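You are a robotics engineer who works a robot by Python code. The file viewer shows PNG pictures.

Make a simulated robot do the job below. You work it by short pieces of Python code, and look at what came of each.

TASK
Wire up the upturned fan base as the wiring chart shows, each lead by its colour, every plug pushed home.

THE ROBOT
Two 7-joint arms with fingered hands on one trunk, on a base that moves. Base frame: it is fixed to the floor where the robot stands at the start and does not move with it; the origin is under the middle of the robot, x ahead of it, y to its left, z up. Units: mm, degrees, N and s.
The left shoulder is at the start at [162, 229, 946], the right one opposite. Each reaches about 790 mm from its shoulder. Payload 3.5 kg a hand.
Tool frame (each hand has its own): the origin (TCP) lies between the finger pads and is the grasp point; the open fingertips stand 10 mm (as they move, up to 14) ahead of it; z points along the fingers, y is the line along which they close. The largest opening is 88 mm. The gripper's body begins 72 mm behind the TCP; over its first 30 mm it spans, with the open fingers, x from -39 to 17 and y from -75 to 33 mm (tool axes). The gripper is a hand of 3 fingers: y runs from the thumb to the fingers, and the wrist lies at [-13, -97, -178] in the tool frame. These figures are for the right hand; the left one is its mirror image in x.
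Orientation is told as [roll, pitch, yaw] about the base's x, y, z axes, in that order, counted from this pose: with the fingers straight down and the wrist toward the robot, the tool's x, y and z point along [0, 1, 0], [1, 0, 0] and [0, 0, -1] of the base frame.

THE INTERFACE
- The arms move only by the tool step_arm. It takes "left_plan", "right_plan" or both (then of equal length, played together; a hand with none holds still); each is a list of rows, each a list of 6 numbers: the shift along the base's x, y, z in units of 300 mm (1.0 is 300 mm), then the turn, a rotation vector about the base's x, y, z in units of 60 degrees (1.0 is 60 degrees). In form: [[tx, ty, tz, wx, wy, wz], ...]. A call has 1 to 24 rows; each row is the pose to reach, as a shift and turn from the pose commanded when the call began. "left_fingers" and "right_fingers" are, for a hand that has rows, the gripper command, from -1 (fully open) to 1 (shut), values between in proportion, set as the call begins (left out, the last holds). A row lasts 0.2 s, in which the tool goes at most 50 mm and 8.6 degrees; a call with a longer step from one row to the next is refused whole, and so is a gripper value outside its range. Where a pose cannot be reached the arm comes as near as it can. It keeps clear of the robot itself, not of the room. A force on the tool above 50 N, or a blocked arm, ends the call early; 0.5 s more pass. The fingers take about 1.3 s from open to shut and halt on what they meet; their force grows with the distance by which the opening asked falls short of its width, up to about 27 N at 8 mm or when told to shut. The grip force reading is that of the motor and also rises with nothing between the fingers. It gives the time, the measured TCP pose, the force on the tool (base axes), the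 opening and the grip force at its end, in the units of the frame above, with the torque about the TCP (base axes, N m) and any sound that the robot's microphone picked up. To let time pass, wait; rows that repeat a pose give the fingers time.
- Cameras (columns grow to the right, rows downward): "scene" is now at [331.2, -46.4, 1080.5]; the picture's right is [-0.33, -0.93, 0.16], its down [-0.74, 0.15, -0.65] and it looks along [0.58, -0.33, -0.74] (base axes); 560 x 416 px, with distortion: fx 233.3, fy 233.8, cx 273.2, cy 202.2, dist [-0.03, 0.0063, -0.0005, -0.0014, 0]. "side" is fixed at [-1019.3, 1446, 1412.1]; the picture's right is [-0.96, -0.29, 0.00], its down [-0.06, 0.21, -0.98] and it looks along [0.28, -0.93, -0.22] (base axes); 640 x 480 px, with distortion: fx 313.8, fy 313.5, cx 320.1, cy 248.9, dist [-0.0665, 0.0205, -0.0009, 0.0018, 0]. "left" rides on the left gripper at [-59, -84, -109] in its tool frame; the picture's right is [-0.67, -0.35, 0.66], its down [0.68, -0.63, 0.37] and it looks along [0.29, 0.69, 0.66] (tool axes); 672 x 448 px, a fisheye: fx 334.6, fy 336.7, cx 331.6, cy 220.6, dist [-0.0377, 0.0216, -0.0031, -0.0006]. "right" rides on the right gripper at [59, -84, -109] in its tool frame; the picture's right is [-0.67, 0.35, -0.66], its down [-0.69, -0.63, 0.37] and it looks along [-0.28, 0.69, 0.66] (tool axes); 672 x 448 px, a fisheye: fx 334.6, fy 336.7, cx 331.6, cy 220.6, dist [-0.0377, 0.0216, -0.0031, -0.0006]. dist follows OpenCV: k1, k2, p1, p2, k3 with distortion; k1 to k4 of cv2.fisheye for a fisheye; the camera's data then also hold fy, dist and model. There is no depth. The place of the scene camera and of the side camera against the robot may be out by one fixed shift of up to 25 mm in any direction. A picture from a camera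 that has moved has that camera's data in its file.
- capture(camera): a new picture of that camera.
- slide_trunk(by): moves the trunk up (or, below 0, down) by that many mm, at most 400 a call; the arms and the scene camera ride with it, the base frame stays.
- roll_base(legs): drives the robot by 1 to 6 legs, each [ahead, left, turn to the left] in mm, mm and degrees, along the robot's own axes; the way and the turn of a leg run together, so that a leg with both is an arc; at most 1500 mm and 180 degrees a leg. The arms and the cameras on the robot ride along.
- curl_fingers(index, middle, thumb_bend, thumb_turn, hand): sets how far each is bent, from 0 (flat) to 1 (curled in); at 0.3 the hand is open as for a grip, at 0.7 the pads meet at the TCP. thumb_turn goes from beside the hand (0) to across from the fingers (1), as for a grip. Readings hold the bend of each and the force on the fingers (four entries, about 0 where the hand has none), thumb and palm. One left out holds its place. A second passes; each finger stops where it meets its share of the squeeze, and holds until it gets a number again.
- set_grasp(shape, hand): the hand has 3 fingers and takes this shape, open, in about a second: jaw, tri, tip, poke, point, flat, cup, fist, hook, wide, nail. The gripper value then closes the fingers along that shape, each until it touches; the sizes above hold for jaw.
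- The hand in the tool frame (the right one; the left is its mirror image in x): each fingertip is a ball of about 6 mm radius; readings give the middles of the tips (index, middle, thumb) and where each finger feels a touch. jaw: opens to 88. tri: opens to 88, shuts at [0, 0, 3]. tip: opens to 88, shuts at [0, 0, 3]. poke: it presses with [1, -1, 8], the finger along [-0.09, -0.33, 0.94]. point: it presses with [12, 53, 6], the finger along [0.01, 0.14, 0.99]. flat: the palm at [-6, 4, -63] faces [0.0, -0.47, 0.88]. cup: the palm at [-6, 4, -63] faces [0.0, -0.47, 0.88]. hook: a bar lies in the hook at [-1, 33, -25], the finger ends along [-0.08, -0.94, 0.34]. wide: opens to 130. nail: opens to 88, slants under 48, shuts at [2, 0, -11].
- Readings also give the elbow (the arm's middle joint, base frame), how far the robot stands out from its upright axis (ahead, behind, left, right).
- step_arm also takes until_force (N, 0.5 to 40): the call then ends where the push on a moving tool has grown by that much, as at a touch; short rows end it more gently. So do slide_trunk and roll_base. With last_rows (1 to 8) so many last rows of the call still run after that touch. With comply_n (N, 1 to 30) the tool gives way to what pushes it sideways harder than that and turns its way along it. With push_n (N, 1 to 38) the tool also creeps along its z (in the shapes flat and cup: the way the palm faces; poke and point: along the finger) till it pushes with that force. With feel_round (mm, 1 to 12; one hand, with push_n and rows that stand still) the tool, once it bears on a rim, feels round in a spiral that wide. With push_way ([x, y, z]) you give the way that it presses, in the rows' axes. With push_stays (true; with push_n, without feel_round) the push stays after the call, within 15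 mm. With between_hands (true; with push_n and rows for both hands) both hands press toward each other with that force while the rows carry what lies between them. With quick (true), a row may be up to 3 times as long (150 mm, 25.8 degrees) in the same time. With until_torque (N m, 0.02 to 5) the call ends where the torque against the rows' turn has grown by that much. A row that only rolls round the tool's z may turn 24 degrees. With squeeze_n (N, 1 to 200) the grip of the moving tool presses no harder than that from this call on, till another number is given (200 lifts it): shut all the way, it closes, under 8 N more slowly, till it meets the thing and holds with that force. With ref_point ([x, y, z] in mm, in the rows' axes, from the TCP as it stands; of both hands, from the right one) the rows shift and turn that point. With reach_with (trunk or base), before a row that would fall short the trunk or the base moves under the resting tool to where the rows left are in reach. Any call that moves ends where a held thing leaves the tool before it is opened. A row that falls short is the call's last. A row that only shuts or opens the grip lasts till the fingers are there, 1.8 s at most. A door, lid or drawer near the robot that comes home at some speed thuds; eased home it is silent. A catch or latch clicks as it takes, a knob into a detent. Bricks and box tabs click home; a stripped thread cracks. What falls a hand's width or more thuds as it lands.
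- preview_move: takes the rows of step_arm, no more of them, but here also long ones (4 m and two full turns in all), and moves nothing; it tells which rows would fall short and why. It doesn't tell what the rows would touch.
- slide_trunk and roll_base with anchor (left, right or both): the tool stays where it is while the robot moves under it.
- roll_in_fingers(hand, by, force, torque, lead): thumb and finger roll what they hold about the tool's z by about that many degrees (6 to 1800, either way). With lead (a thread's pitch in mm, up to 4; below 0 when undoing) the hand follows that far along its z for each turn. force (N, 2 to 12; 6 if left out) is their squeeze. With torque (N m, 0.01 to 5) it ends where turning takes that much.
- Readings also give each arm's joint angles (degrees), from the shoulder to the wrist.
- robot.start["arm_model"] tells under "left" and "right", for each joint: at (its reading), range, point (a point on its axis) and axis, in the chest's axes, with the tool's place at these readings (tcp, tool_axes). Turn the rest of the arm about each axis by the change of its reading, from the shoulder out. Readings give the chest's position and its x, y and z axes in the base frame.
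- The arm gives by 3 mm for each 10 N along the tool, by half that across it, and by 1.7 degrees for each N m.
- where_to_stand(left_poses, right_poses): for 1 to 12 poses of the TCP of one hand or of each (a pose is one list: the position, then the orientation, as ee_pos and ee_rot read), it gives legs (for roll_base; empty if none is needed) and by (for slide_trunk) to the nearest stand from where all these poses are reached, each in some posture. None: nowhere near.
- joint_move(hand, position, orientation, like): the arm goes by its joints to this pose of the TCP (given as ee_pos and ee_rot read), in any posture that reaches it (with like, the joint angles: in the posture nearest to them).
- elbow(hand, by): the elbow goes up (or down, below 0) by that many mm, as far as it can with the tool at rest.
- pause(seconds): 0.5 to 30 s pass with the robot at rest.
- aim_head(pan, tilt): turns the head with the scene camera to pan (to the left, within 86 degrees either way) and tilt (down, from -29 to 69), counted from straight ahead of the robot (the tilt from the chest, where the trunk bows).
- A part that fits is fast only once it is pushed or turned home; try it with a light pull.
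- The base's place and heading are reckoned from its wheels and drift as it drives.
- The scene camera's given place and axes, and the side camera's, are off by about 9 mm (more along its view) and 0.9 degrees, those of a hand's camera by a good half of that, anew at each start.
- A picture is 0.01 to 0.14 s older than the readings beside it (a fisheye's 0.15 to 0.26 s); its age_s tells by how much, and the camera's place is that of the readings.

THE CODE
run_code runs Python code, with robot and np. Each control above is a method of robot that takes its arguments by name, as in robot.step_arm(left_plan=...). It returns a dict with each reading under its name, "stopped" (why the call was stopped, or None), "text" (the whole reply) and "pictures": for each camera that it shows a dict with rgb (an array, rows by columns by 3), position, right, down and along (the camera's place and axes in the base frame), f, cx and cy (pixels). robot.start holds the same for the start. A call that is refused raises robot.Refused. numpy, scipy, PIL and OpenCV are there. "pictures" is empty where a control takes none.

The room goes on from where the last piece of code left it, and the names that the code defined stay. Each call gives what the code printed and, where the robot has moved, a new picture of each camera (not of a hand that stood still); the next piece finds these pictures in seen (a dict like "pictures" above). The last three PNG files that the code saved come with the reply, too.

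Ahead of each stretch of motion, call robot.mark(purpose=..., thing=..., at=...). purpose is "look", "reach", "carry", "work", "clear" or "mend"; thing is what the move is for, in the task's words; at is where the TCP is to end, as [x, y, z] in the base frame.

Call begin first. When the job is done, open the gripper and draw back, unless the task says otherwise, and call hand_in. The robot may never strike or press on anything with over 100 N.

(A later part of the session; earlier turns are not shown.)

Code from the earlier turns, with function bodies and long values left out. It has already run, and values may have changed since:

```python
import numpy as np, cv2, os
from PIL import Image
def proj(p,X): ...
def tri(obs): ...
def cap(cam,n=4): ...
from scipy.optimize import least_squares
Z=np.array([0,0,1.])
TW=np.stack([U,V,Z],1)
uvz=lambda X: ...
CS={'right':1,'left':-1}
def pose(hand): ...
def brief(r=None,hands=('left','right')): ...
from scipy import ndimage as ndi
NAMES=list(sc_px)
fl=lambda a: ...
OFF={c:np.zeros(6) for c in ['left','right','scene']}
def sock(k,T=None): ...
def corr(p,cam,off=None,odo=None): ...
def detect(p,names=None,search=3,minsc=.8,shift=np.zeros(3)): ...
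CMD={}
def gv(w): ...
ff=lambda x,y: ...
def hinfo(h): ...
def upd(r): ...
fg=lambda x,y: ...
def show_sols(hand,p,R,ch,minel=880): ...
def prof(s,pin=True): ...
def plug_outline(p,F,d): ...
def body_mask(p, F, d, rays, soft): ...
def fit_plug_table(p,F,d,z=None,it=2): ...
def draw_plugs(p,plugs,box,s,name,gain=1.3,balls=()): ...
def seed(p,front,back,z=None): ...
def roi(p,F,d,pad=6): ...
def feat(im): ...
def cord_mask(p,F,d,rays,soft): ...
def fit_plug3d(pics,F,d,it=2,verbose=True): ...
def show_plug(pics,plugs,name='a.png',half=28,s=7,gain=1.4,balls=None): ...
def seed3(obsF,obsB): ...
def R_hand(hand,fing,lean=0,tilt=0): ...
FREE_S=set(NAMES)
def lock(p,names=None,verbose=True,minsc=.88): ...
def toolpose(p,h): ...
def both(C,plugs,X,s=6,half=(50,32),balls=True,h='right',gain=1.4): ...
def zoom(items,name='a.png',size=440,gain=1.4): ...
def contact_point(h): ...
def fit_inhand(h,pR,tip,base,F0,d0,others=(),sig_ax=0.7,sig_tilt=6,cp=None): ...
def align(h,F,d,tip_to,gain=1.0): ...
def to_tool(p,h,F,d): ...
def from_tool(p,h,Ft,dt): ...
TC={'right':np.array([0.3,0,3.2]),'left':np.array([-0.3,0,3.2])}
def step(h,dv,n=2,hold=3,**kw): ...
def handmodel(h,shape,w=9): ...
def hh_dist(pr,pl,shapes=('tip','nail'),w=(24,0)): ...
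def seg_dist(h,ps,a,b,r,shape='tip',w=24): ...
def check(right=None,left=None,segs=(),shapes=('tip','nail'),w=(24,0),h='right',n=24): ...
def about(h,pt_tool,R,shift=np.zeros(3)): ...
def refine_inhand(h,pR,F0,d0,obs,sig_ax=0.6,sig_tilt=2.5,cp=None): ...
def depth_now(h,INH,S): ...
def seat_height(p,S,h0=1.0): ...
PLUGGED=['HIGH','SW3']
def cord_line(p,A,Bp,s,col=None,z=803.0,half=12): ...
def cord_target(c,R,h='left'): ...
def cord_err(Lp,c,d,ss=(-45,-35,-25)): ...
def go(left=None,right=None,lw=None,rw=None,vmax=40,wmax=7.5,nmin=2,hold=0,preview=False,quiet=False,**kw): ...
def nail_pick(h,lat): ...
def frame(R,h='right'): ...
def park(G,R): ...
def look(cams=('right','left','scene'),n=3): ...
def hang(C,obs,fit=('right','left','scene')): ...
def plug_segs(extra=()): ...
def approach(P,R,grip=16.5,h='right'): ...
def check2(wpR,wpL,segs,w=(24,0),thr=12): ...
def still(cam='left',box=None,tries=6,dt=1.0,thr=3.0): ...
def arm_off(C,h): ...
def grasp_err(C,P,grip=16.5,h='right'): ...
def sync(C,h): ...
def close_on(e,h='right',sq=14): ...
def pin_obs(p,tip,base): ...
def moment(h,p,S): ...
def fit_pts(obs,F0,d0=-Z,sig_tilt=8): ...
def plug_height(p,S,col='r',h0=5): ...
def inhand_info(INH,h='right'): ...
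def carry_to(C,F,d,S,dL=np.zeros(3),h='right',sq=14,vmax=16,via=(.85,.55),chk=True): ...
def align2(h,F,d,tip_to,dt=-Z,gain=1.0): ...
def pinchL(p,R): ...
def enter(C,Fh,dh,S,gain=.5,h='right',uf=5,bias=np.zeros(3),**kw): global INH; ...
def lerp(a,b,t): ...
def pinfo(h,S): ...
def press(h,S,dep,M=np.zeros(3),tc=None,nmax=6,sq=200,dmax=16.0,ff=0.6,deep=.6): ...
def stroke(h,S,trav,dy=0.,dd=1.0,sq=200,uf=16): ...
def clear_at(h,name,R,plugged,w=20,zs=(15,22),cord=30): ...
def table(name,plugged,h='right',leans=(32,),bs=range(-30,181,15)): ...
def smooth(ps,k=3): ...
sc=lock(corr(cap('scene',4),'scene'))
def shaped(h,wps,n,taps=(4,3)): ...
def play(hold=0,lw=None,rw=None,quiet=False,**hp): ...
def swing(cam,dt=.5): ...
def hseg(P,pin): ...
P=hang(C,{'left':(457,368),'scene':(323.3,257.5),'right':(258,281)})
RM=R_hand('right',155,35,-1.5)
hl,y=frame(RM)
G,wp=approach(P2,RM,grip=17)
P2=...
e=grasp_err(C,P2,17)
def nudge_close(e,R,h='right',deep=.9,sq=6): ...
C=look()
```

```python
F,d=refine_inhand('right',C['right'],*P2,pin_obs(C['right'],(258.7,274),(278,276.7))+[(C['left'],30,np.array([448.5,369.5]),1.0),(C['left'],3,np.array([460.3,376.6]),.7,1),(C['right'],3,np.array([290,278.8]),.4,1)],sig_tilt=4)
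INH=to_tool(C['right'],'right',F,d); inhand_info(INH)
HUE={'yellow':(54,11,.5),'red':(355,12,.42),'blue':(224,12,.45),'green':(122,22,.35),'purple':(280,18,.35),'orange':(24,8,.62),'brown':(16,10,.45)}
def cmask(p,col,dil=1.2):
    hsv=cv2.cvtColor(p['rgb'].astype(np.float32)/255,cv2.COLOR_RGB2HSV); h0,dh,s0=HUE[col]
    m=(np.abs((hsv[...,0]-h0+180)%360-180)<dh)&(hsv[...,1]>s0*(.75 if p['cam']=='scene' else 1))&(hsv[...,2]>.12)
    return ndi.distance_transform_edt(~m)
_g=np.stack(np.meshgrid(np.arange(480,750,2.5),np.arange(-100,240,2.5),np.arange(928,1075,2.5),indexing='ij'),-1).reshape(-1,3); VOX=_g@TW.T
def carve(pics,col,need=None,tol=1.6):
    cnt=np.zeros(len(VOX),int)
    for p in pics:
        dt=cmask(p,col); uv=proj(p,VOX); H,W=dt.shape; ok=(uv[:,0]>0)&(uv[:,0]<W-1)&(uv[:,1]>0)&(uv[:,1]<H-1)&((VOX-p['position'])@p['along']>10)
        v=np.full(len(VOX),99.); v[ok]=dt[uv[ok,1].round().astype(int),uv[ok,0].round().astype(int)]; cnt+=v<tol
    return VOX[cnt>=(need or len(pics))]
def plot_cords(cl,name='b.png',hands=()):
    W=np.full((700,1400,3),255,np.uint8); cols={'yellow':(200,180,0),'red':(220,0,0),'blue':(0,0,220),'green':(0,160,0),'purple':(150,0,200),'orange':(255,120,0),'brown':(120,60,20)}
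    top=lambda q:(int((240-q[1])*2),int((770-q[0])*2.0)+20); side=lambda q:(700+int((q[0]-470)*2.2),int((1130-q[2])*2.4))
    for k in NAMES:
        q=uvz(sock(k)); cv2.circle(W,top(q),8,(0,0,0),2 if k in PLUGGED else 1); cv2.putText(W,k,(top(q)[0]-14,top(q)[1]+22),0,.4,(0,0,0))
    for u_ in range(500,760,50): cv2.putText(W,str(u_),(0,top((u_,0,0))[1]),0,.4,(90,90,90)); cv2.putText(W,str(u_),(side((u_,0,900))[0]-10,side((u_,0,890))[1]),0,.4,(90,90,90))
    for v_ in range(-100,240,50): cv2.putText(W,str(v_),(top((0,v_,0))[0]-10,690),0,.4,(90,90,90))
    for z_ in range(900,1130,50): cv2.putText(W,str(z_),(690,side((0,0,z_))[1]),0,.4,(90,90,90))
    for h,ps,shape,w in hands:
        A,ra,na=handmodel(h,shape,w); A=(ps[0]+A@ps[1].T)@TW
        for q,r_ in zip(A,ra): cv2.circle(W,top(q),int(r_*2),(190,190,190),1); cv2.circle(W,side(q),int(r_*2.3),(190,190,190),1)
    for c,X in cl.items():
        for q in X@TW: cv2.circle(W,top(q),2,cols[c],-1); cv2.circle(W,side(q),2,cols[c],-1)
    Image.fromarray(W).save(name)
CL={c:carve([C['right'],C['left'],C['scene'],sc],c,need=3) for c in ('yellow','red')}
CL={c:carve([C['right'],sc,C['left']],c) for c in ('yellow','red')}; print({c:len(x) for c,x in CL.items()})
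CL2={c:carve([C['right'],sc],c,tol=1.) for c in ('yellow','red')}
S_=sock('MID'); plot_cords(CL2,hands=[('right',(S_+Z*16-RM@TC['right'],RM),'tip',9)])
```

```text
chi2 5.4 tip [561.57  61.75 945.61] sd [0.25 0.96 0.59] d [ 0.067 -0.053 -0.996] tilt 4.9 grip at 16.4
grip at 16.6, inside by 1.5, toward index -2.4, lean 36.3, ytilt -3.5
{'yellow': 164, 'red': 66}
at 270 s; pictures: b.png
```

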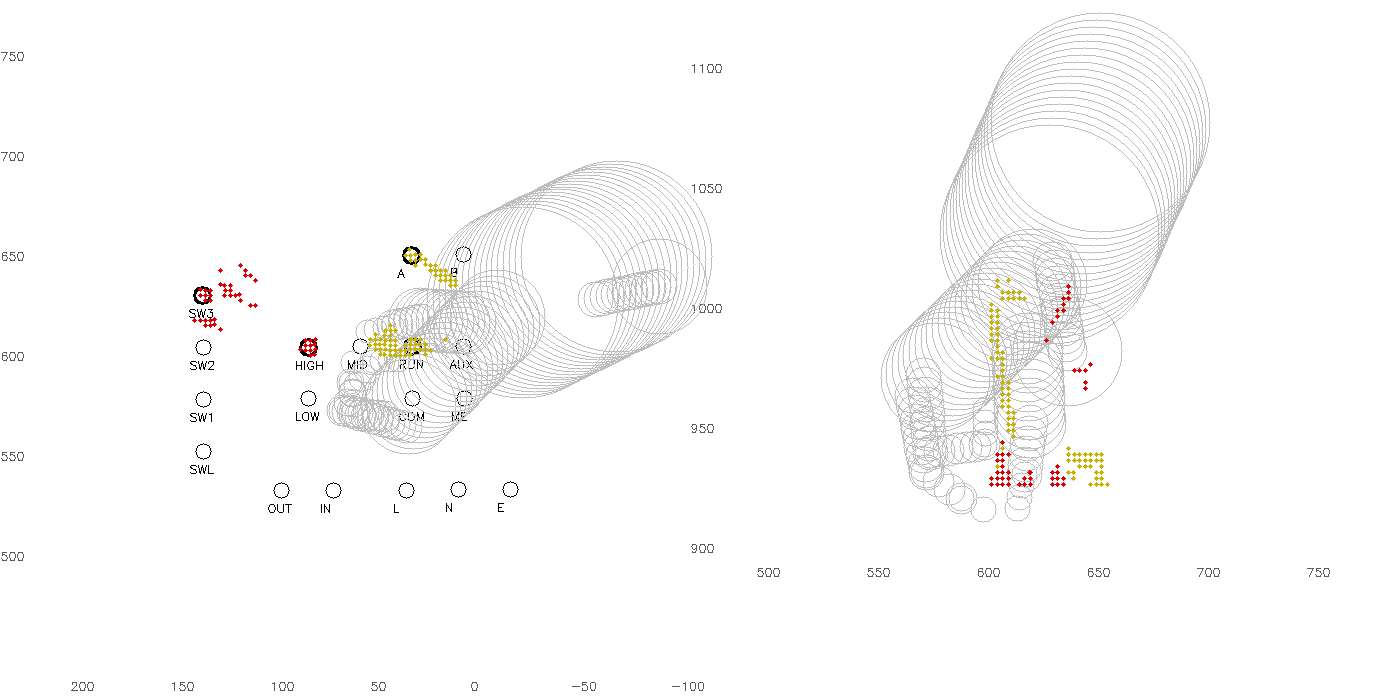

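```python
zoom([(sc,np.array([350,225]),45,[]),(C['right'],np.array([240,360]),130,[]),(C['left'],np.array([400,390]),60,[])],size=560,gain=1.4)
```

```text
box (305, 180) scale 6.22 at x 0
box (110, 188) scale 2.15 at x 560
box (340, 328) scale 4.67 at x 1120
at 270 s; pictures: a.png
```

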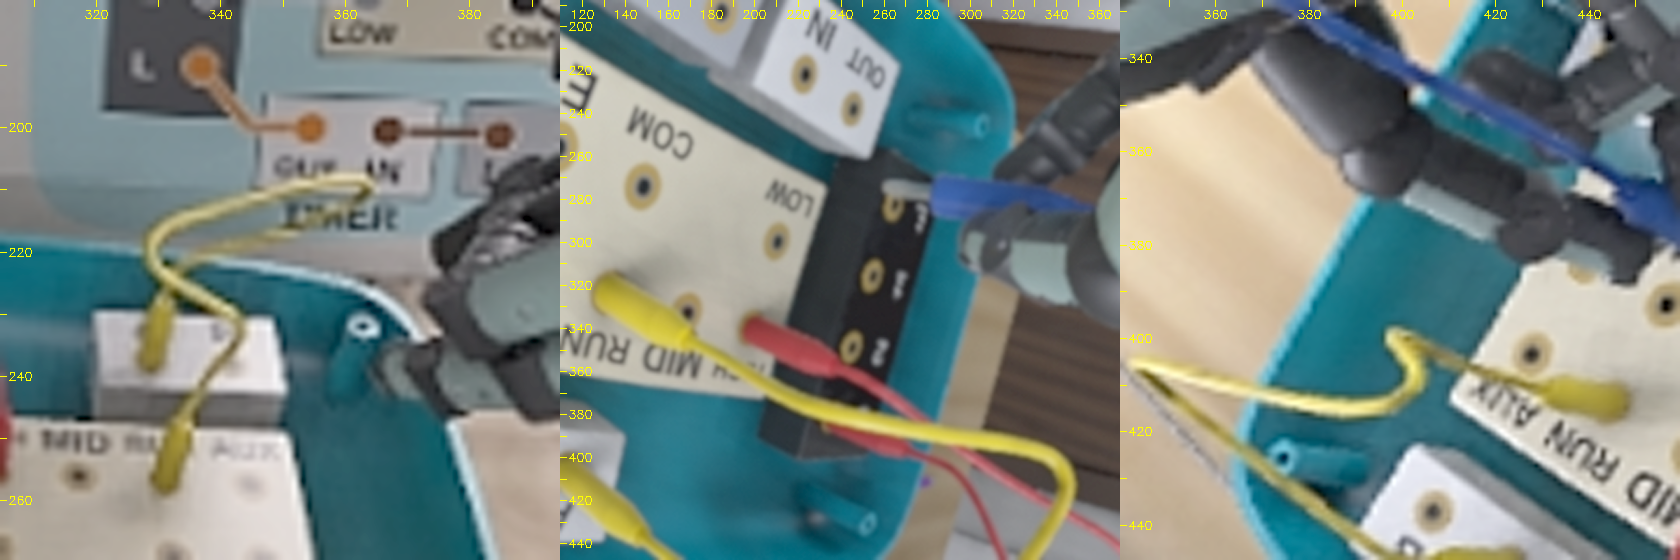

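```python
for o in ([(sc,(343,232)),(C['left'],(398,399))],[(sc,(329,220)),(C['left'],(397,413)),(C['right'],(343,402))],[(sc,(364,209)),(C['left'],(343,405))],[(sc,(336,222)),(C['left'],(380,440))]):
    X,e=tri(o); print(uvz(X).round(0),e)
plot_cords(CL,hands=[('right',(S_+Z*16-RM@TC['right'],RM),'tip',9)])
```

```text
[604.  27. 980.] [0.4, 0.4]
[ 606.   53. 1005.] [0.7, 2.3, 1.8]
[ 635.   -7. 1003.] [0.2, 0.2]
[649.  26. 960.] [5.8, 5.8]
at 270 s; pictures: b.png
```

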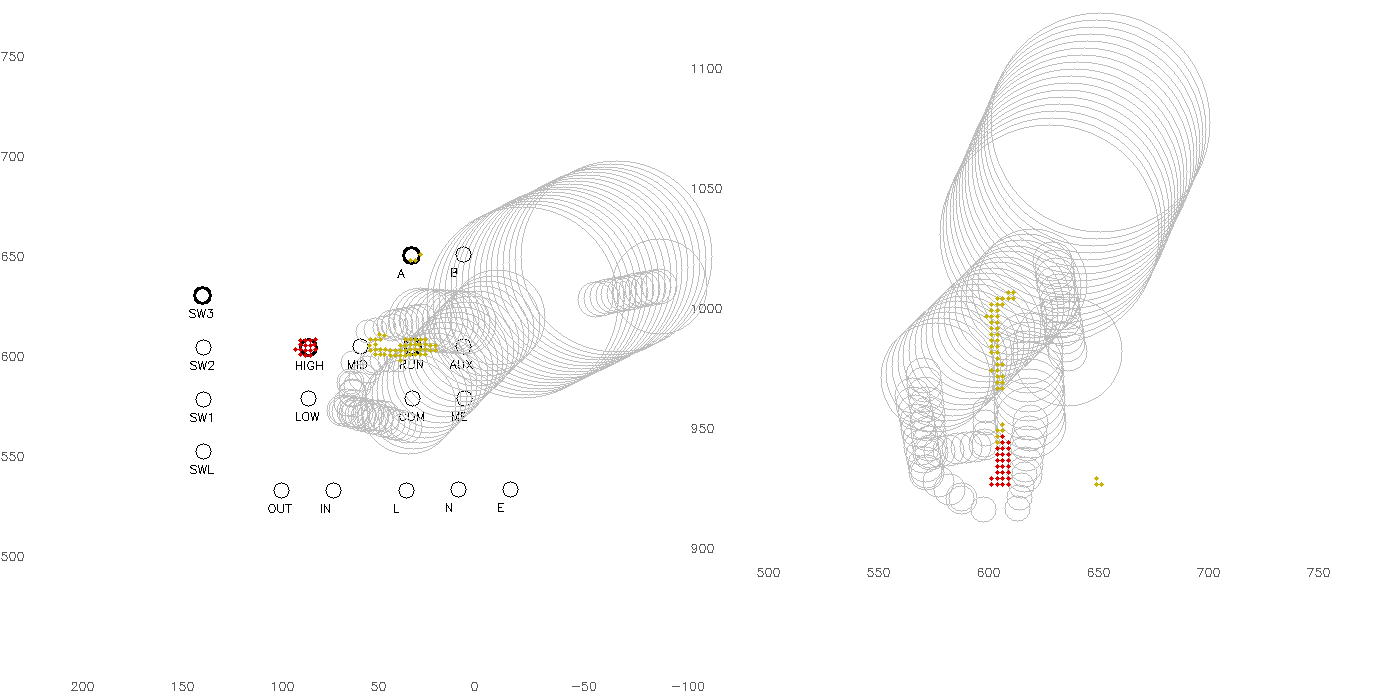

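```python
def carry_to(C,F,d,S,slack,h='right',via=(.9,.35),hov=4.5,dL=np.zeros(3),gain=1.):
    o='left' if h=='right' else 'right'
    sync(C,h); pt,Rt=align(h,F,d,S+Z*hov,gain); p0=CMD[h][0]; mv=pt-p0
    pL,RLc=CMD.get(o) or pose(o); k=np.array([via[0],via[0],via[1]]); dl=dL-Z*slack
    wpR=[(p0+mv*k,Rt),(pt,Rt)]; wpL=[(pL+mv*k+dl*.6,RLc),(pL+mv+dl,RLc)]
    pin=lambda p:p+RLc@np.array([2*CS[o],0,-11.])
    print('move',uvz(mv).round(1),'strand now %.0f seated %.0f'%(np.linalg.norm(pin(pL)-(F-30*d)),np.linalg.norm(pin(wpL[-1][0])-(S+Z*30))))
    for z in (0,-hov-14):
        a=(pt+Z*z,Rt); b=wpL[-1]
        print(' hands',hh_dist(a,b,('tip','nail'),(9,0)) if h=='right' else hh_dist(b,a,('nail','tip'),(0,9)),[(nm,float(dd[0]),dd[1]) for nm,a_,b_,r_ in plug_segs() for dd in [seg_dist(h,a,a_,b_,r_,'tip',9)] if dd[0]<15])
    return wpR,wpL
wpR,wpL=carry_to(C,F,d,S_,30)
robot.mark(purpose='carry',thing='blue plug to motor socket MID',at=list(map(float,wpR[-1][0])))
go(right=wpR,left=wpL,vmax=14,hold=2); hinfo('right')
C=look()
Fh,dh=from_tool(C['right'],'right',*INH); print(uvz(Fh+14*dh-S_),uvz(dh))
zoom([(C['right'],Fh-Z*3,24,[]),(C['right'],Fh-Z*3,24,[(Fh,dh)]),(C['left'],Fh+Z*6,20,[(Fh,dh)])])
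```

```text
move [ 47.2  -3.7 -39.2] strand now 158 seated 147
 hands (np.float64(47.2), 'wrist', 'md0') [('HIGH', 13.3, 'ix2'), ('RUN', 14.4, 'th1')]
 hands (np.float64(56.8), 'wrist', 'md0') [('HIGH', 11.2, 'ix2'), ('RUN', 3.3, 'th1')]
left uvz [ 585.7   76.1 1061.8] rot [-0.1, -13.9, -144.7] F [-1.   0.6 -0.1] w 0.2 gf 4.6 q [  84.   28.  -33.   85.  149. -112.  -10.] el [ 525.  388. 1064.]
right uvz [606.9  57.9 938.6] rot [-36.3, -3.5, 130.8] F [-0.2 -0.8  0.1] w 2.5 gf 3.4 q [ 64.  46. -38.  98. 146. -98. -77.] el [ 467. -277. 1006.]
{'grip_width': 2.5, 'grip_force': 3.4, 'finger forces': [3.4, 0.0, 0.0, 0.1, 3.3, 0.1], 'fingertips': [[2.2, 7.1, 3.7], [-6.8, -2.4, -45.9], [0.0, -10.2, 2.7]], 'touch': [[1.2, 2.9, 4.3], None, [0.5, -6.7, 3.2]]}
lock right 10 rms 0.09 [-0.58 -0.97  1.42  0.11  0.14  0.03]
lock left 7 rms 0.09 [-0.15 -1.   -0.58  0.06  0.04 -0.03]
lock scene 11 rms 0.10 [ 0.52  0.61 -0.41 -0.04  0.11  0.02]
[ 0.38463757 -0.92825902  4.78430672] [-0.00187468  0.00197816 -0.99999629]
box (254, 252) scale 9.17 at x 0
box (254, 252) scale 9.17 at x 440
box (422, 346) scale 11.0 at x 880
at 273 s; pictures: scene, right, left, side, a.png
```

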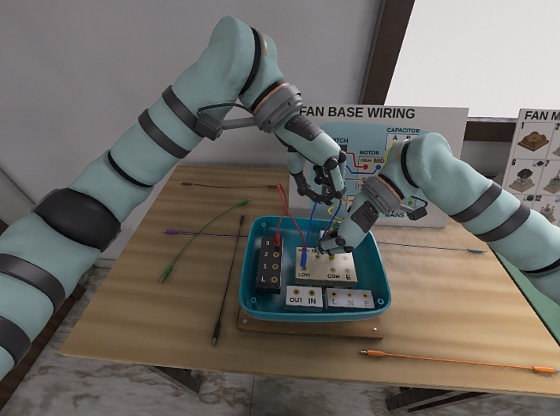

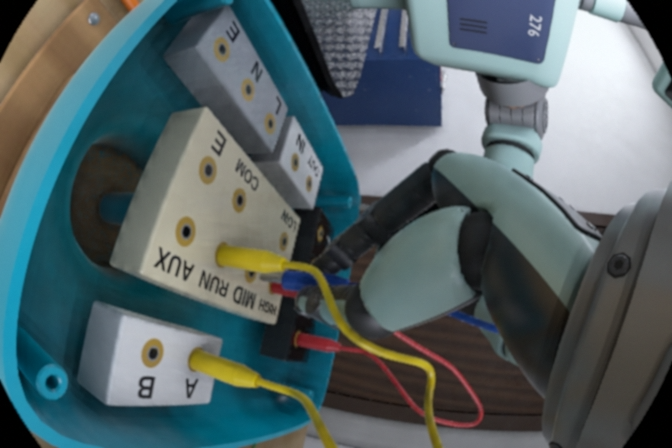

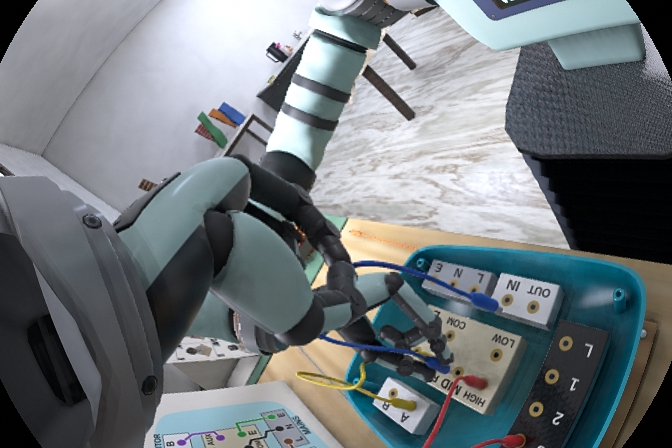

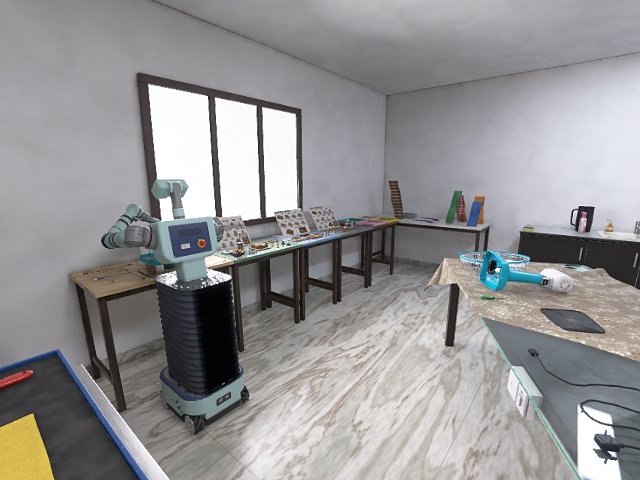

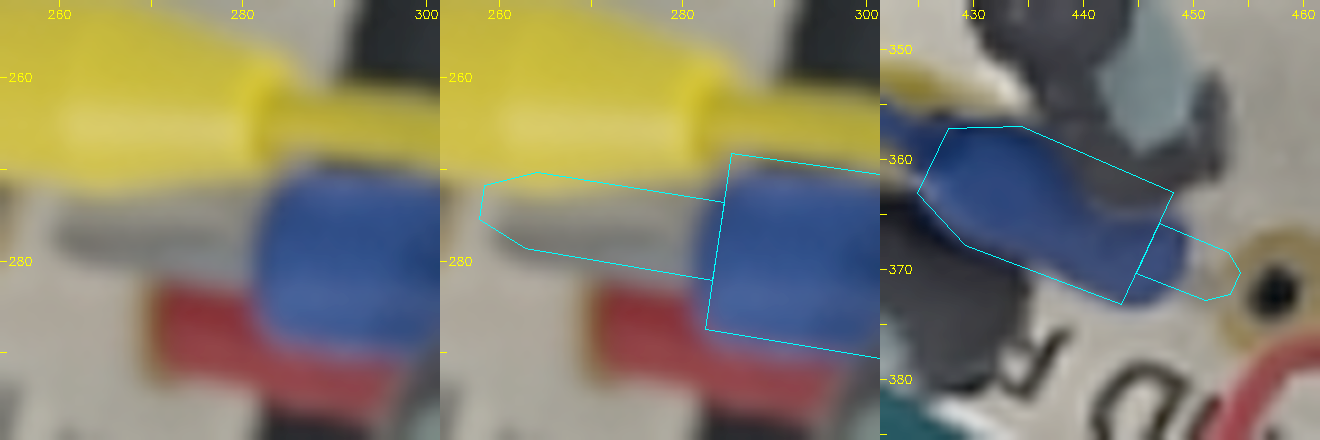

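```python
Fh,dh=refine_inhand('right',C['right'],Fh,dh,[(C['right'],-13.6,np.array([259.3,276.5]),.7),(C['right'],-3,np.array([278,278.2]),.5,1),(C['right'],3,np.array([290,280]),.4,1),(C['right'],0,np.array([284.5,279.5]),.9),(C['left'],30,np.array([426,359.8]),.8),(C['left'],0,np.array([445,368.6]),.6),(C['left'],-13.4,np.array([452.6,371]),1.0)],sig_tilt=3)
print(uvz(Fh+14*dh-S_)); inhand_info(to_tool(C['right'],'right',Fh,dh))
robot.mark(purpose='work',thing='blue plug into motor socket MID',at=list(map(float,pose('right')[0]-Z*19)))
p,dep=enter(C,Fh,dh,S_,gain=.5,uf=4.5)
p,dep,M,ph,tc=pinfo('right',S_)
pl=lock(corr(cap('left',3),'left'),verbose=False)
zoom([(p,S_+Z*10,30,[]),(p,S_+Z*10,30,[from_tool(p,'right',*INH)]),(pl,S_+Z*10,18,[from_tool(p,'right',*INH)])])
```

```text
chi2 5.7 tip [607.92  58.89 906.92] sd [0.23 0.49 0.28] d [ 0.028 -0.004 -1.   ] tilt 1.6 grip at 15.5
[ 1.39381963 -0.91675139  5.30309975]
grip at 16.1, inside by 1.2, toward index -2.4, lean 35.9, ytilt -5.2
right uvz [604.1  60.9 928.3] rot [-36.0, -4.0, 130.8] F [-1.1 -0.8  1. ] w 3.0 gf 6.0 q [ 62.  45. -38.  97. 144. -98. -78.] el [ 470. -273.  998.]
{'grip_width': 3.0, 'grip_force': 6.0, 'finger forces': [5.9, 0.0, 0.0, 0.0, 6.0, 0.0], 'fingertips': [[2.2, 7.1, 3.7], [-6.6, -2.0, -46.9], [-0.8, -10.2, 1.6]], 'touch': [[0.8, 2.6, 2.8], None, [-0.4, -5.8, 1.7]]}
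depth 6.4
   depth 6.4 ph 10.4 TC deep 1.5 y 3.8 | tips deep 0.9 y 2.3 z 23.8 dz 2.2 | F deep 0.0 y -0.0 | M deep -5 y -9
box (258, 251) scale 7.33 at x 0
box (258, 251) scale 7.33 at x 440
box (433, 352) scale 12.22 at x 880
at 275 s; pictures: scene, right, side, a.png
```

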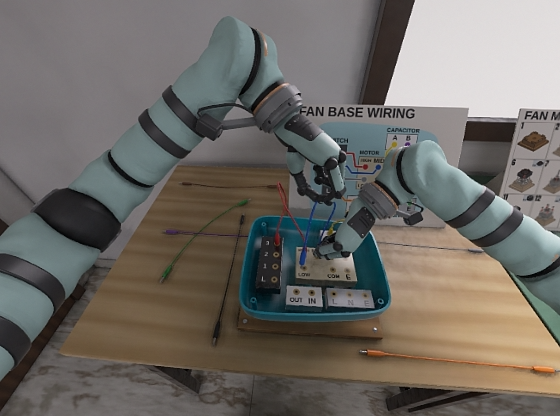

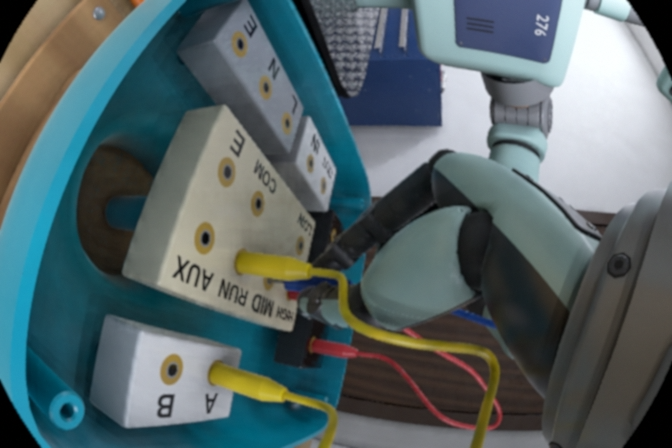

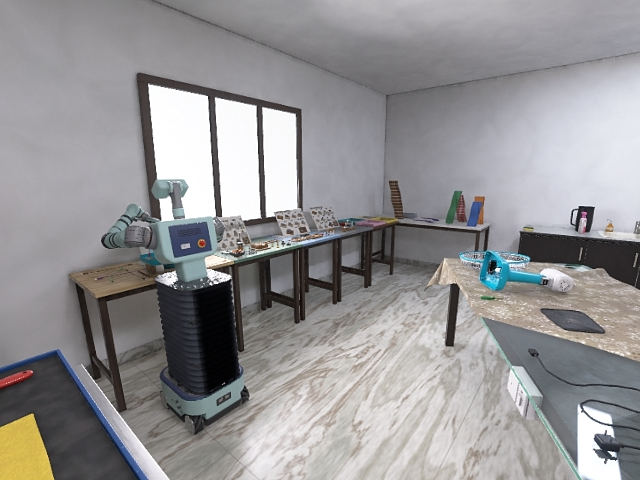

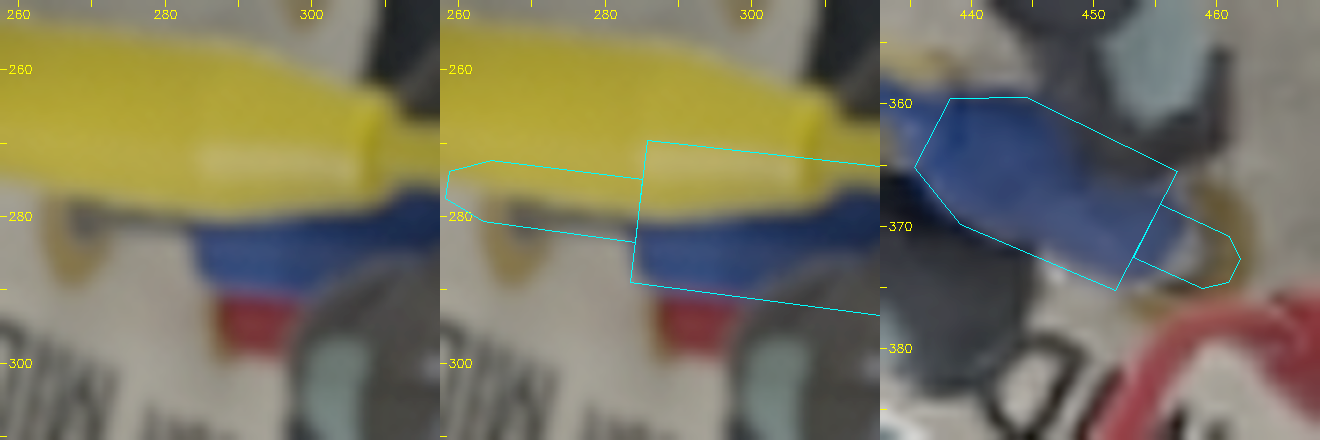

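```python
p,dep,M,ph,tc=stroke('right',S_,13.0,dy=-3.2,dd=0.5)
pl=lock(corr(cap('left',3),'left'),verbose=False)
zoom([(p,S_+Z*8,30,[]),(p,S_+Z*8,30,[(S_,-Z)]),(pl,S_+Z*10,18,[(S_,-Z)])])
```

```text
stopped in row 3 (right hand): the force on the tool changed by as much as was asked; the commanded pose now lies on the row's line, as far along as the tool got [607.6  66.5 921.4] F [ 3.6 12.8  0.3] [21.3, 0.0, 0.0, 0.0, 9.1, 0.0] [[3.3, -0.8, -5.4], None, [-0.1, -3.9, -20.0]] 275.9
   depth 11.2 ph 6.2 TC deep 8.7 y 4.1 | tips deep 7.7 y 3.9 z 23.4 dz 9.1 | F deep 13.1 y 2.4 | M deep 350 y -73
box (259, 242) scale 7.33 at x 0
box (259, 242) scale 7.33 at x 440
box (432, 350) scale 12.22 at x 880
at 276 s; pictures: scene, right, side, a.png
```

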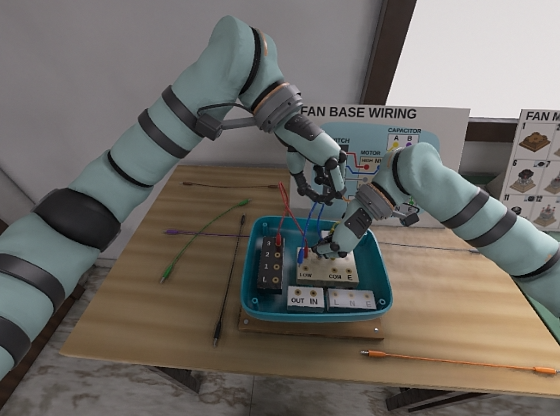

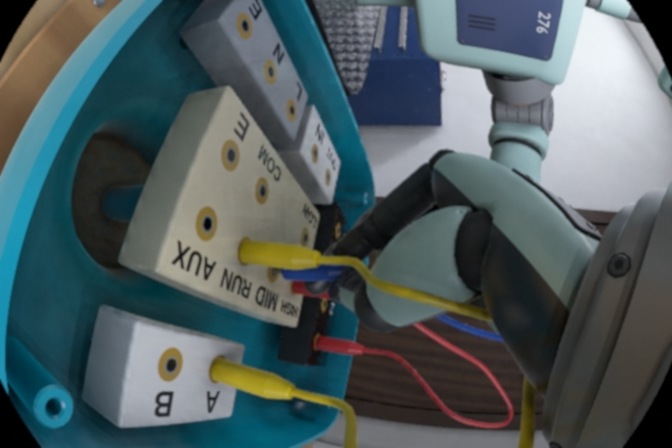

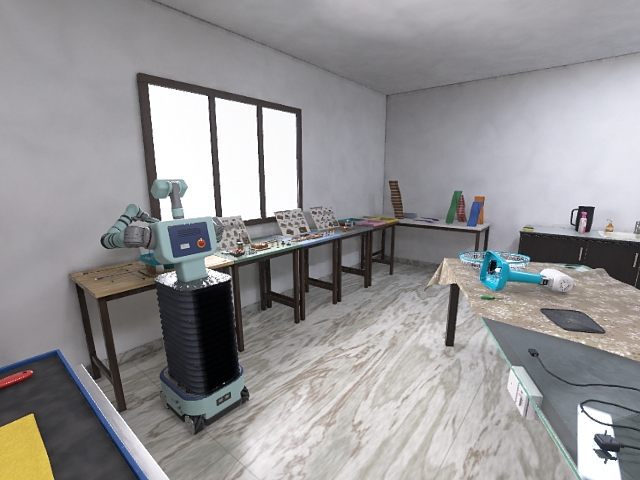

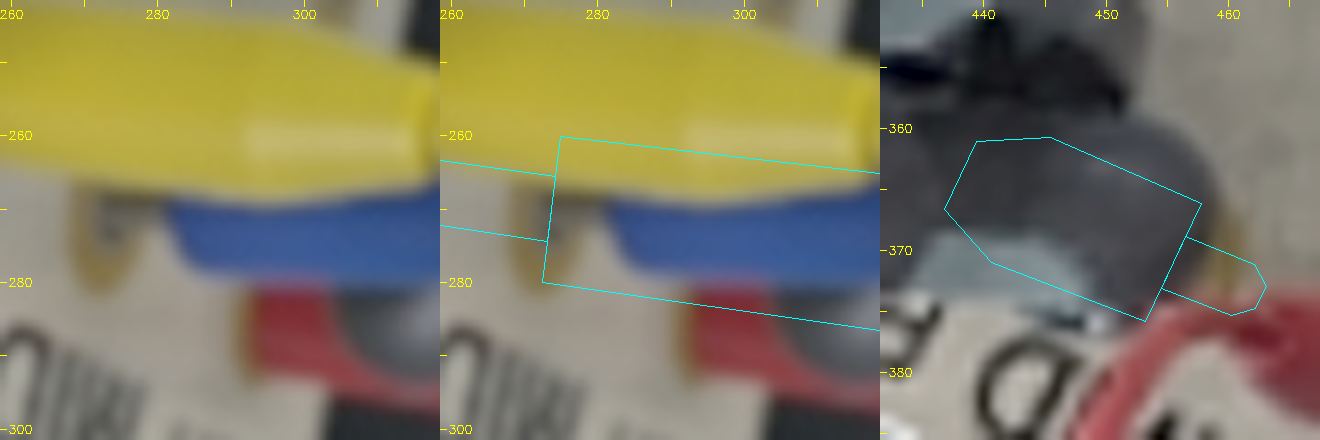

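```python
robot.mark(purpose='mend',thing='pinch on the blue plug in MID',at=list(map(float,pose('right')[0])))
r=upd(robot.step_arm(right_plan=[[0]*6]*2+[fl(np.r_[Z*2/300,0,0,0])]*3,right_fingers=gv(15),squeeze_n=6)); CMD.pop('right',None); brief(r,['right']); hinfo('right')
C=look()
e0=grasp_err(C,(S_+Z*6.5,-Z),17)
zoom([(C['right'],S_+Z*16,40,[(S_+Z*6.5,-Z)]),(C['left'],S_+Z*16,24,[(S_+Z*6.5,-Z)])],size=650)
```

```text
right uvz [607.4  59.  924.3] rot [-35.8, -4.4, 131.0] F [-0.5  0.2 -0.3] w 15.2 gf 0.0 q [ 63.  45. -39.  96. 145. -99. -78.] el [ 467. -272.  998.]
{'grip_width': 15.2, 'grip_force': 0.0, 'finger forces': [0.0, 0.1, 0.0, 0.0, 0.0, 0.0], 'fingertips': [[0.3, 13.2, 2.5], [-8.6, -3.3, -39.3], [0.0, -13.7, 3.2]], 'touch': None}
lock right 10 rms 0.14 [ 0.8  -0.72 -0.11  0.11  0.14 -0.06]
lock left 10 rms 0.09 [ 0.48 -0.19  0.67 -0.02  0.07 -0.02]
lock scene 11 rms 0.09 [ 0.66  0.64 -0.41 -0.04  0.09  0.03]
err lean 1.8 fingers -1.1 up 1.7 tips [ 0.2 -0.2  2.8]
box (265, 238) scale 8.12 at x 0
box (424, 344) scale 13.54 at x 650
at 278 s; pictures: scene, right, side, a.png
```

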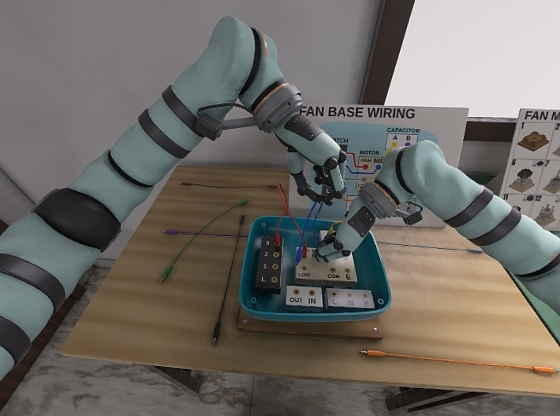

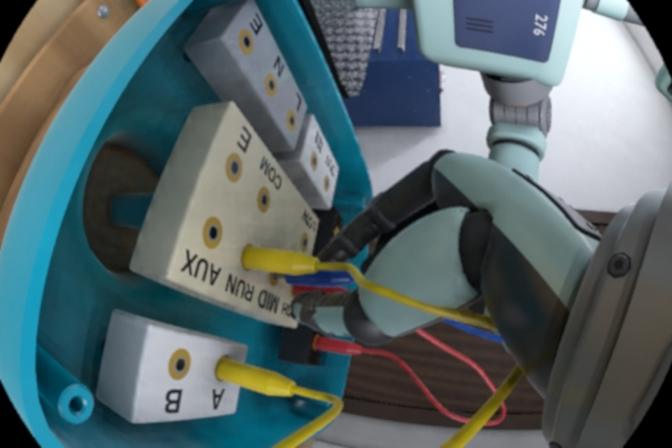

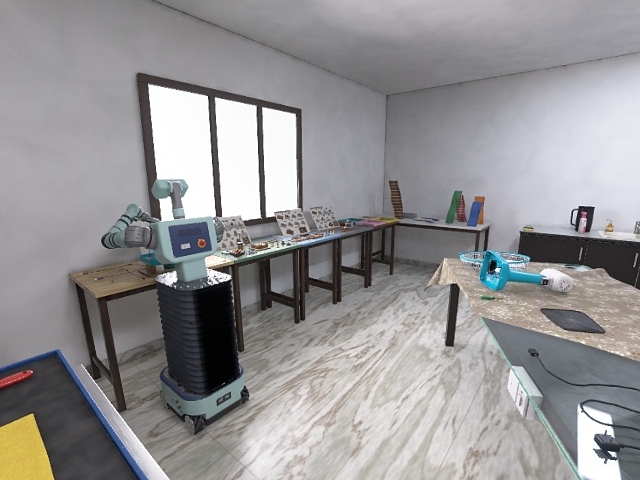

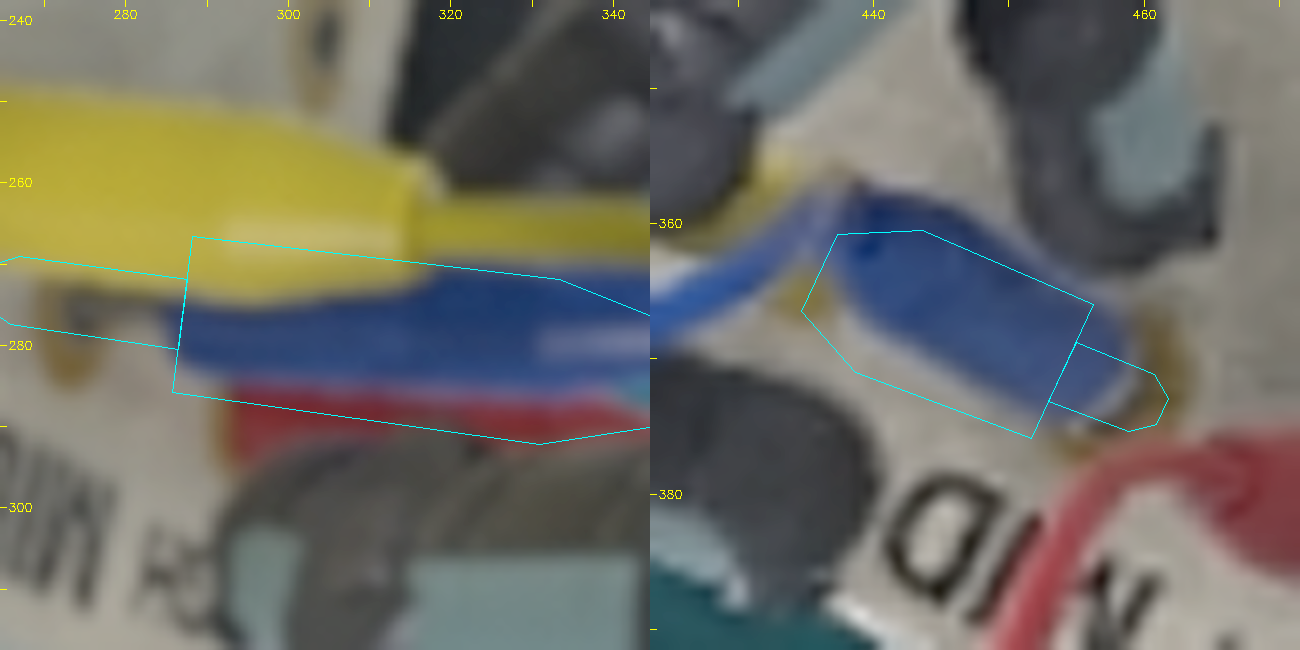

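```python
P2=fit_pts([(C['right'],2,(291,273),.5,1),(C['right'],20,(330,277),.5,1),(C['right'],0,(288,272.8),1.2),(C['right'],-8,tuple(proj(C['right'],S_)),.6,1),(C['left'],30,(439,360),.7),(C['left'],0,(455.3,369.8),.7),(C['left'],-8,tuple(proj(C['left'],S_)),.6,1)],S_+Z*7,-Z)
e=grasp_err(C,P2,16); h_=(P2[0]-S_)[2]; e0=grasp_err(C,(S_+Z*h_,-Z),16); print(h_)
zoom([(C['right'],S_+Z*16,40,[P2]),(C['left'],S_+Z*16,24,[P2])],size=650)
```

```text
chi2 16.1 F [605.4  60.1 908.2] d [ 0.072 -0.021 -0.997]
err lean 2.2 fingers 1.2 up 0.6 tips [ 0.2 -0.2  2.8]
err lean 1.8 fingers -1.1 up 0.7 tips [ 0.2 -0.2  2.8]
6.539009709543166
box (265, 238) scale 8.12 at x 0
box (424, 344) scale 13.54 at x 650
at 278 s; pictures: a.png
```

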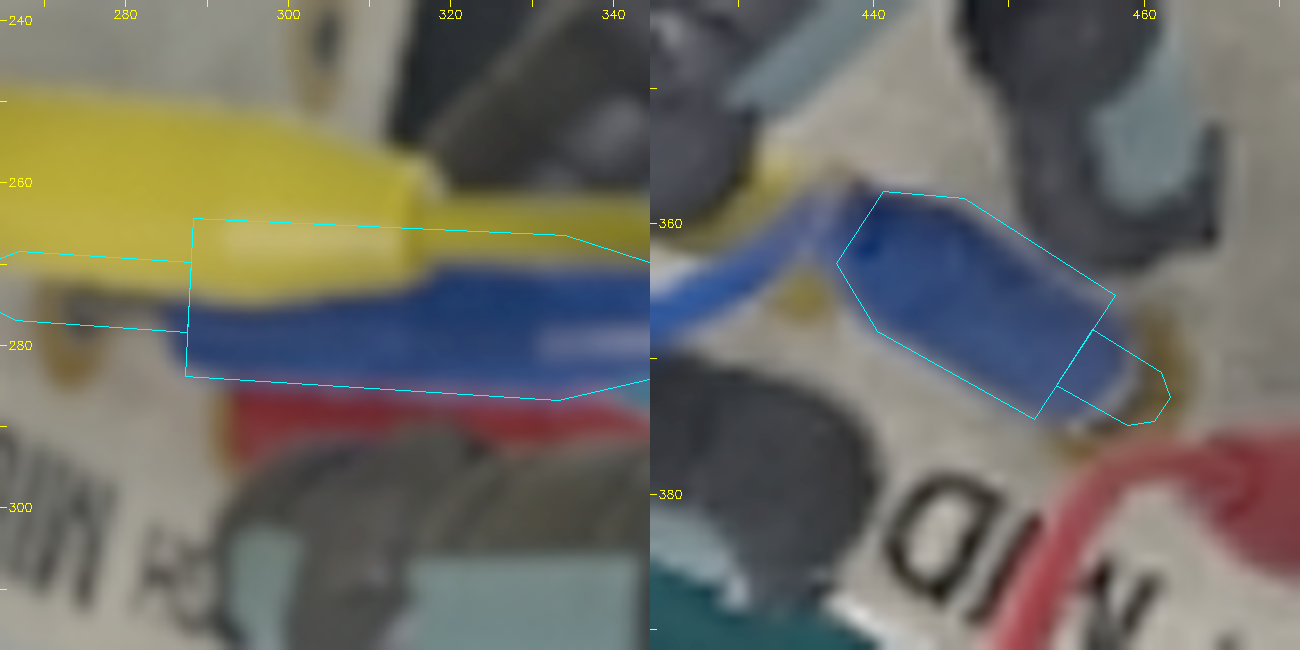

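```python
R=pose('right')[1]; hl,y=frame(R)
robot.mark(purpose='work',thing='blue plug into motor socket MID',at=list(map(float,pose('right')[0]-Z*7)))
upd(robot.step_arm(right_plan=[fl(np.r_[(hl*1.2+Z*1.3)/300,0,0,0])]*2))
r=upd(robot.step_arm(right_plan=[[0]*6]*2,right_fingers=1,squeeze_n=6)); hinfo('right')
p=lock(corr(cap('right',2),'right'),verbose=False); INH=to_tool(p,'right',S_+Z*6.5,-Z); inhand_info(INH)
p,dep,M,ph,tc=stroke('right',S_,8.5,dy=-.5,dd=0.4,sq=13,uf=13)
pl=lock(corr(cap('left',3),'left'),verbose=False)
zoom([(p,S_+Z*8,30,[]),(p,S_+Z*8,30,[(S_,-Z)]),(pl,S_+Z*10,18,[(S_,-Z)])])
```

```text
{'grip_width': 0.0, 'grip_force': 5.8, 'finger forces': [7.4, 0.0, 0.1, 0.1, 7.3, 0.0], 'fingertips': [[0.4, 8.6, 3.6], [-7.3, -3.1, -43.3], [0.0, -8.8, 2.6]], 'touch': [[-0.2, 5.0, 4.5], None, [0.1, -4.1, 3.0]]}
grip at 16.4, inside by 0.3, toward index -0.6, lean 35.9, ytilt -4.3
None [606.3  58.2 920. ] F [-1.4 -1.5  9.1] [15.9, 0.1, 0.0, 0.1, 15.2, 0.0] [[0.0, 5.1, 4.3], None, [-4.3, -3.0, 2.4]] 281.1
   depth 14.6 ph 3.6 TC deep 0.4 y -2.3 | tips deep 1.8 y -2.0 z 16.6 dz 4.2 | F deep -2.0 y 0.6 | M deep -71 y -22
box (275, 244) scale 7.33 at x 0
box (275, 244) scale 7.33 at x 440
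box (434, 352) scale 12.22 at x 880
at 281 s; pictures: scene, right, side, a.png
```

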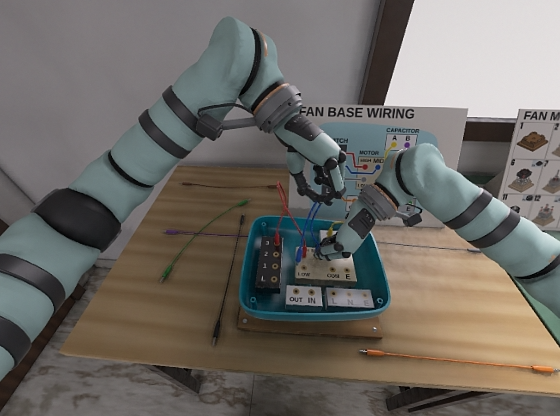

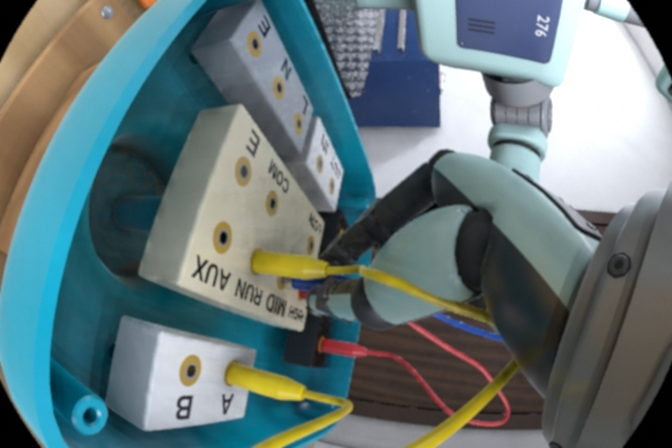

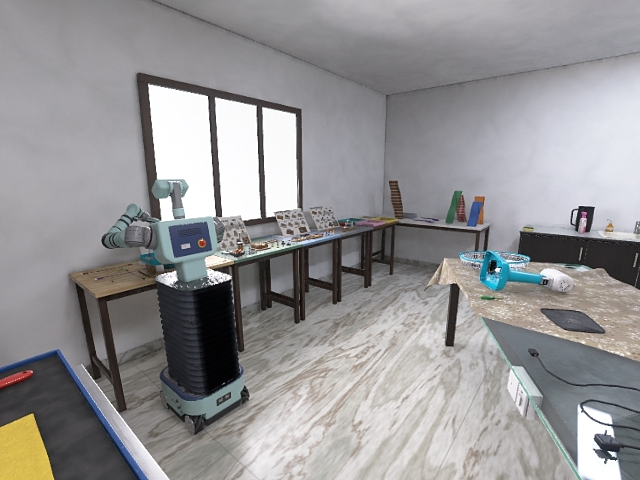

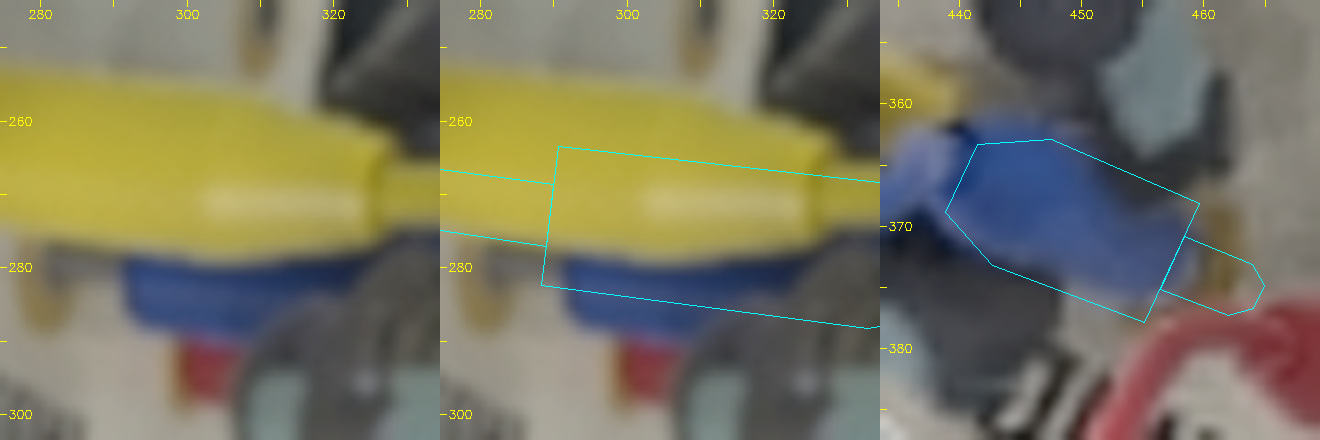

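```python
pr=corr(cap('right',3),'right'); q=lock(pr); print(q['det'].keys())
for s_ in (2,4,6):
    dd=detect(pr,[k for k in NAMES if k in FREE_S],search=s_,minsc=.85); print(s_,{k:np.round(v-proj(pr,sock(k)),1).tolist() for k,v in dd.items()})
lock(corr(cap('left',3),'left')); lock(corr(cap('scene',3),'scene'))
zoom([(q,S_+Z*8,30,[(S_,-Z)]),(pr,S_+Z*8,30,[(S_,-Z)])])
```

```text
lock right 0 rms 0.00 [0. 0. 0. 0. 0. 0.]
dict_keys([])
2 {}
4 {'AUX': [-10.0, 6.3], 'COM': [-8.0, 5.0], 'ME': [-9.6, 5.6], 'B': [-10.1, 6.6]}
6 {'AUX': [-10.0, 6.3], 'COM': [-8.0, 5.0], 'ME': [-9.6, 5.6], 'B': [-10.1, 6.6], 'L': [-6.8, 3.7], 'N': [-7.9, 3.9], 'E': [-9.2, 3.7]}
lock left 9 rms 0.09 [-0.3  -0.25  0.05 -0.03 -0.01  0.02]
lock scene 9 rms 0.06 [ 0.7   0.55 -0.4  -0.05  0.07 -0.04]
box (275, 244) scale 7.33 at x 0
box (275, 244) scale 7.33 at x 440
at 281 s; pictures: a.png
```

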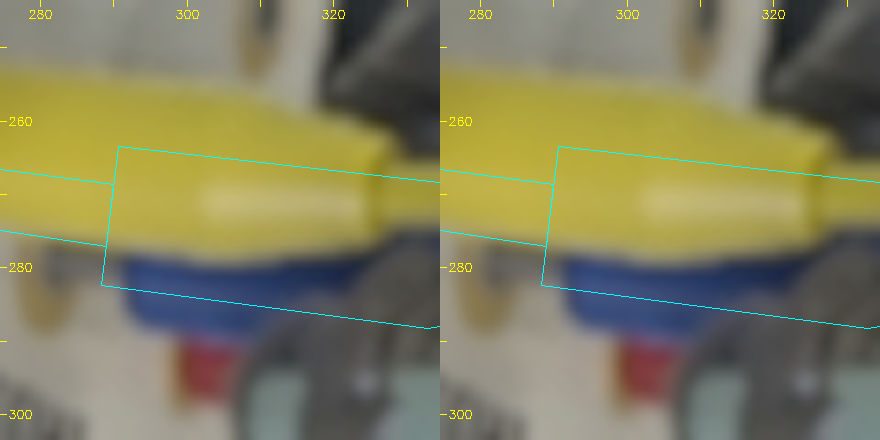

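```python
def lock(p,names=None,verbose=True,minsc=.86):
    cam=p['cam']; nm=names or [k for k in NAMES if k in FREE_S]; e=np.zeros(6); d={}; rms=0
    for search in (2,5,2):
        if search==5 and len(d)>=5: break
        d2=detect(corr(p,cam,OFF[cam]+e),nm,search=search,minsc=minsc)
        if not len(d2): continue
        d=d2; X=np.array([sock(k) for k in d]); uv=np.array(list(d.values()))
        f=lambda e:np.r_[((proj(corr(p,cam,OFF[cam]+e),X)-uv)/.2).ravel(),e/np.array([1.5,1.5,1.5,.14,.14,.14])]
        o=least_squares(f,e,loss='soft_l1',f_scale=2); e=o.x; rms=np.sqrt(((o.fun[:-6]*.2)**2).mean())
    q=corr(p,cam,OFF[cam]+e); q['det']=d
    if verbose or len(d)<3: print('lock',cam,len(d),'rms %.2f'%rms,e.round(2))
    return q
p,dep,M,ph,tc=pinfo('right',S_); print(len(p['det']))
pl=lock(corr(cap('left',3),'left'))
zoom([(p,S_+Z*8,30,[(S_,-Z)]),(p,S_+Z*8,30,[(S_+Z*5.5,-Z)]),(pl,S_+Z*10,18,[(S_+Z*5.5,-Z)])])
```

```text
depth 12.0 ph 6.8 TC deep -0.0 y 1.1 | tips deep 1.5 y 1.3 z 19.2 dz 4.2 | F deep -2.0 y 0.6 | M deep -73 y -51
10
lock left 9 rms 0.09 [-0.32 -0.33  0.07 -0.04 -0.    0.03]
box (267, 250) scale 7.33 at x 0
box (267, 250) scale 7.33 at x 440
box (434, 352) scale 12.22 at x 880
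at 281 s; pictures: a.png
```

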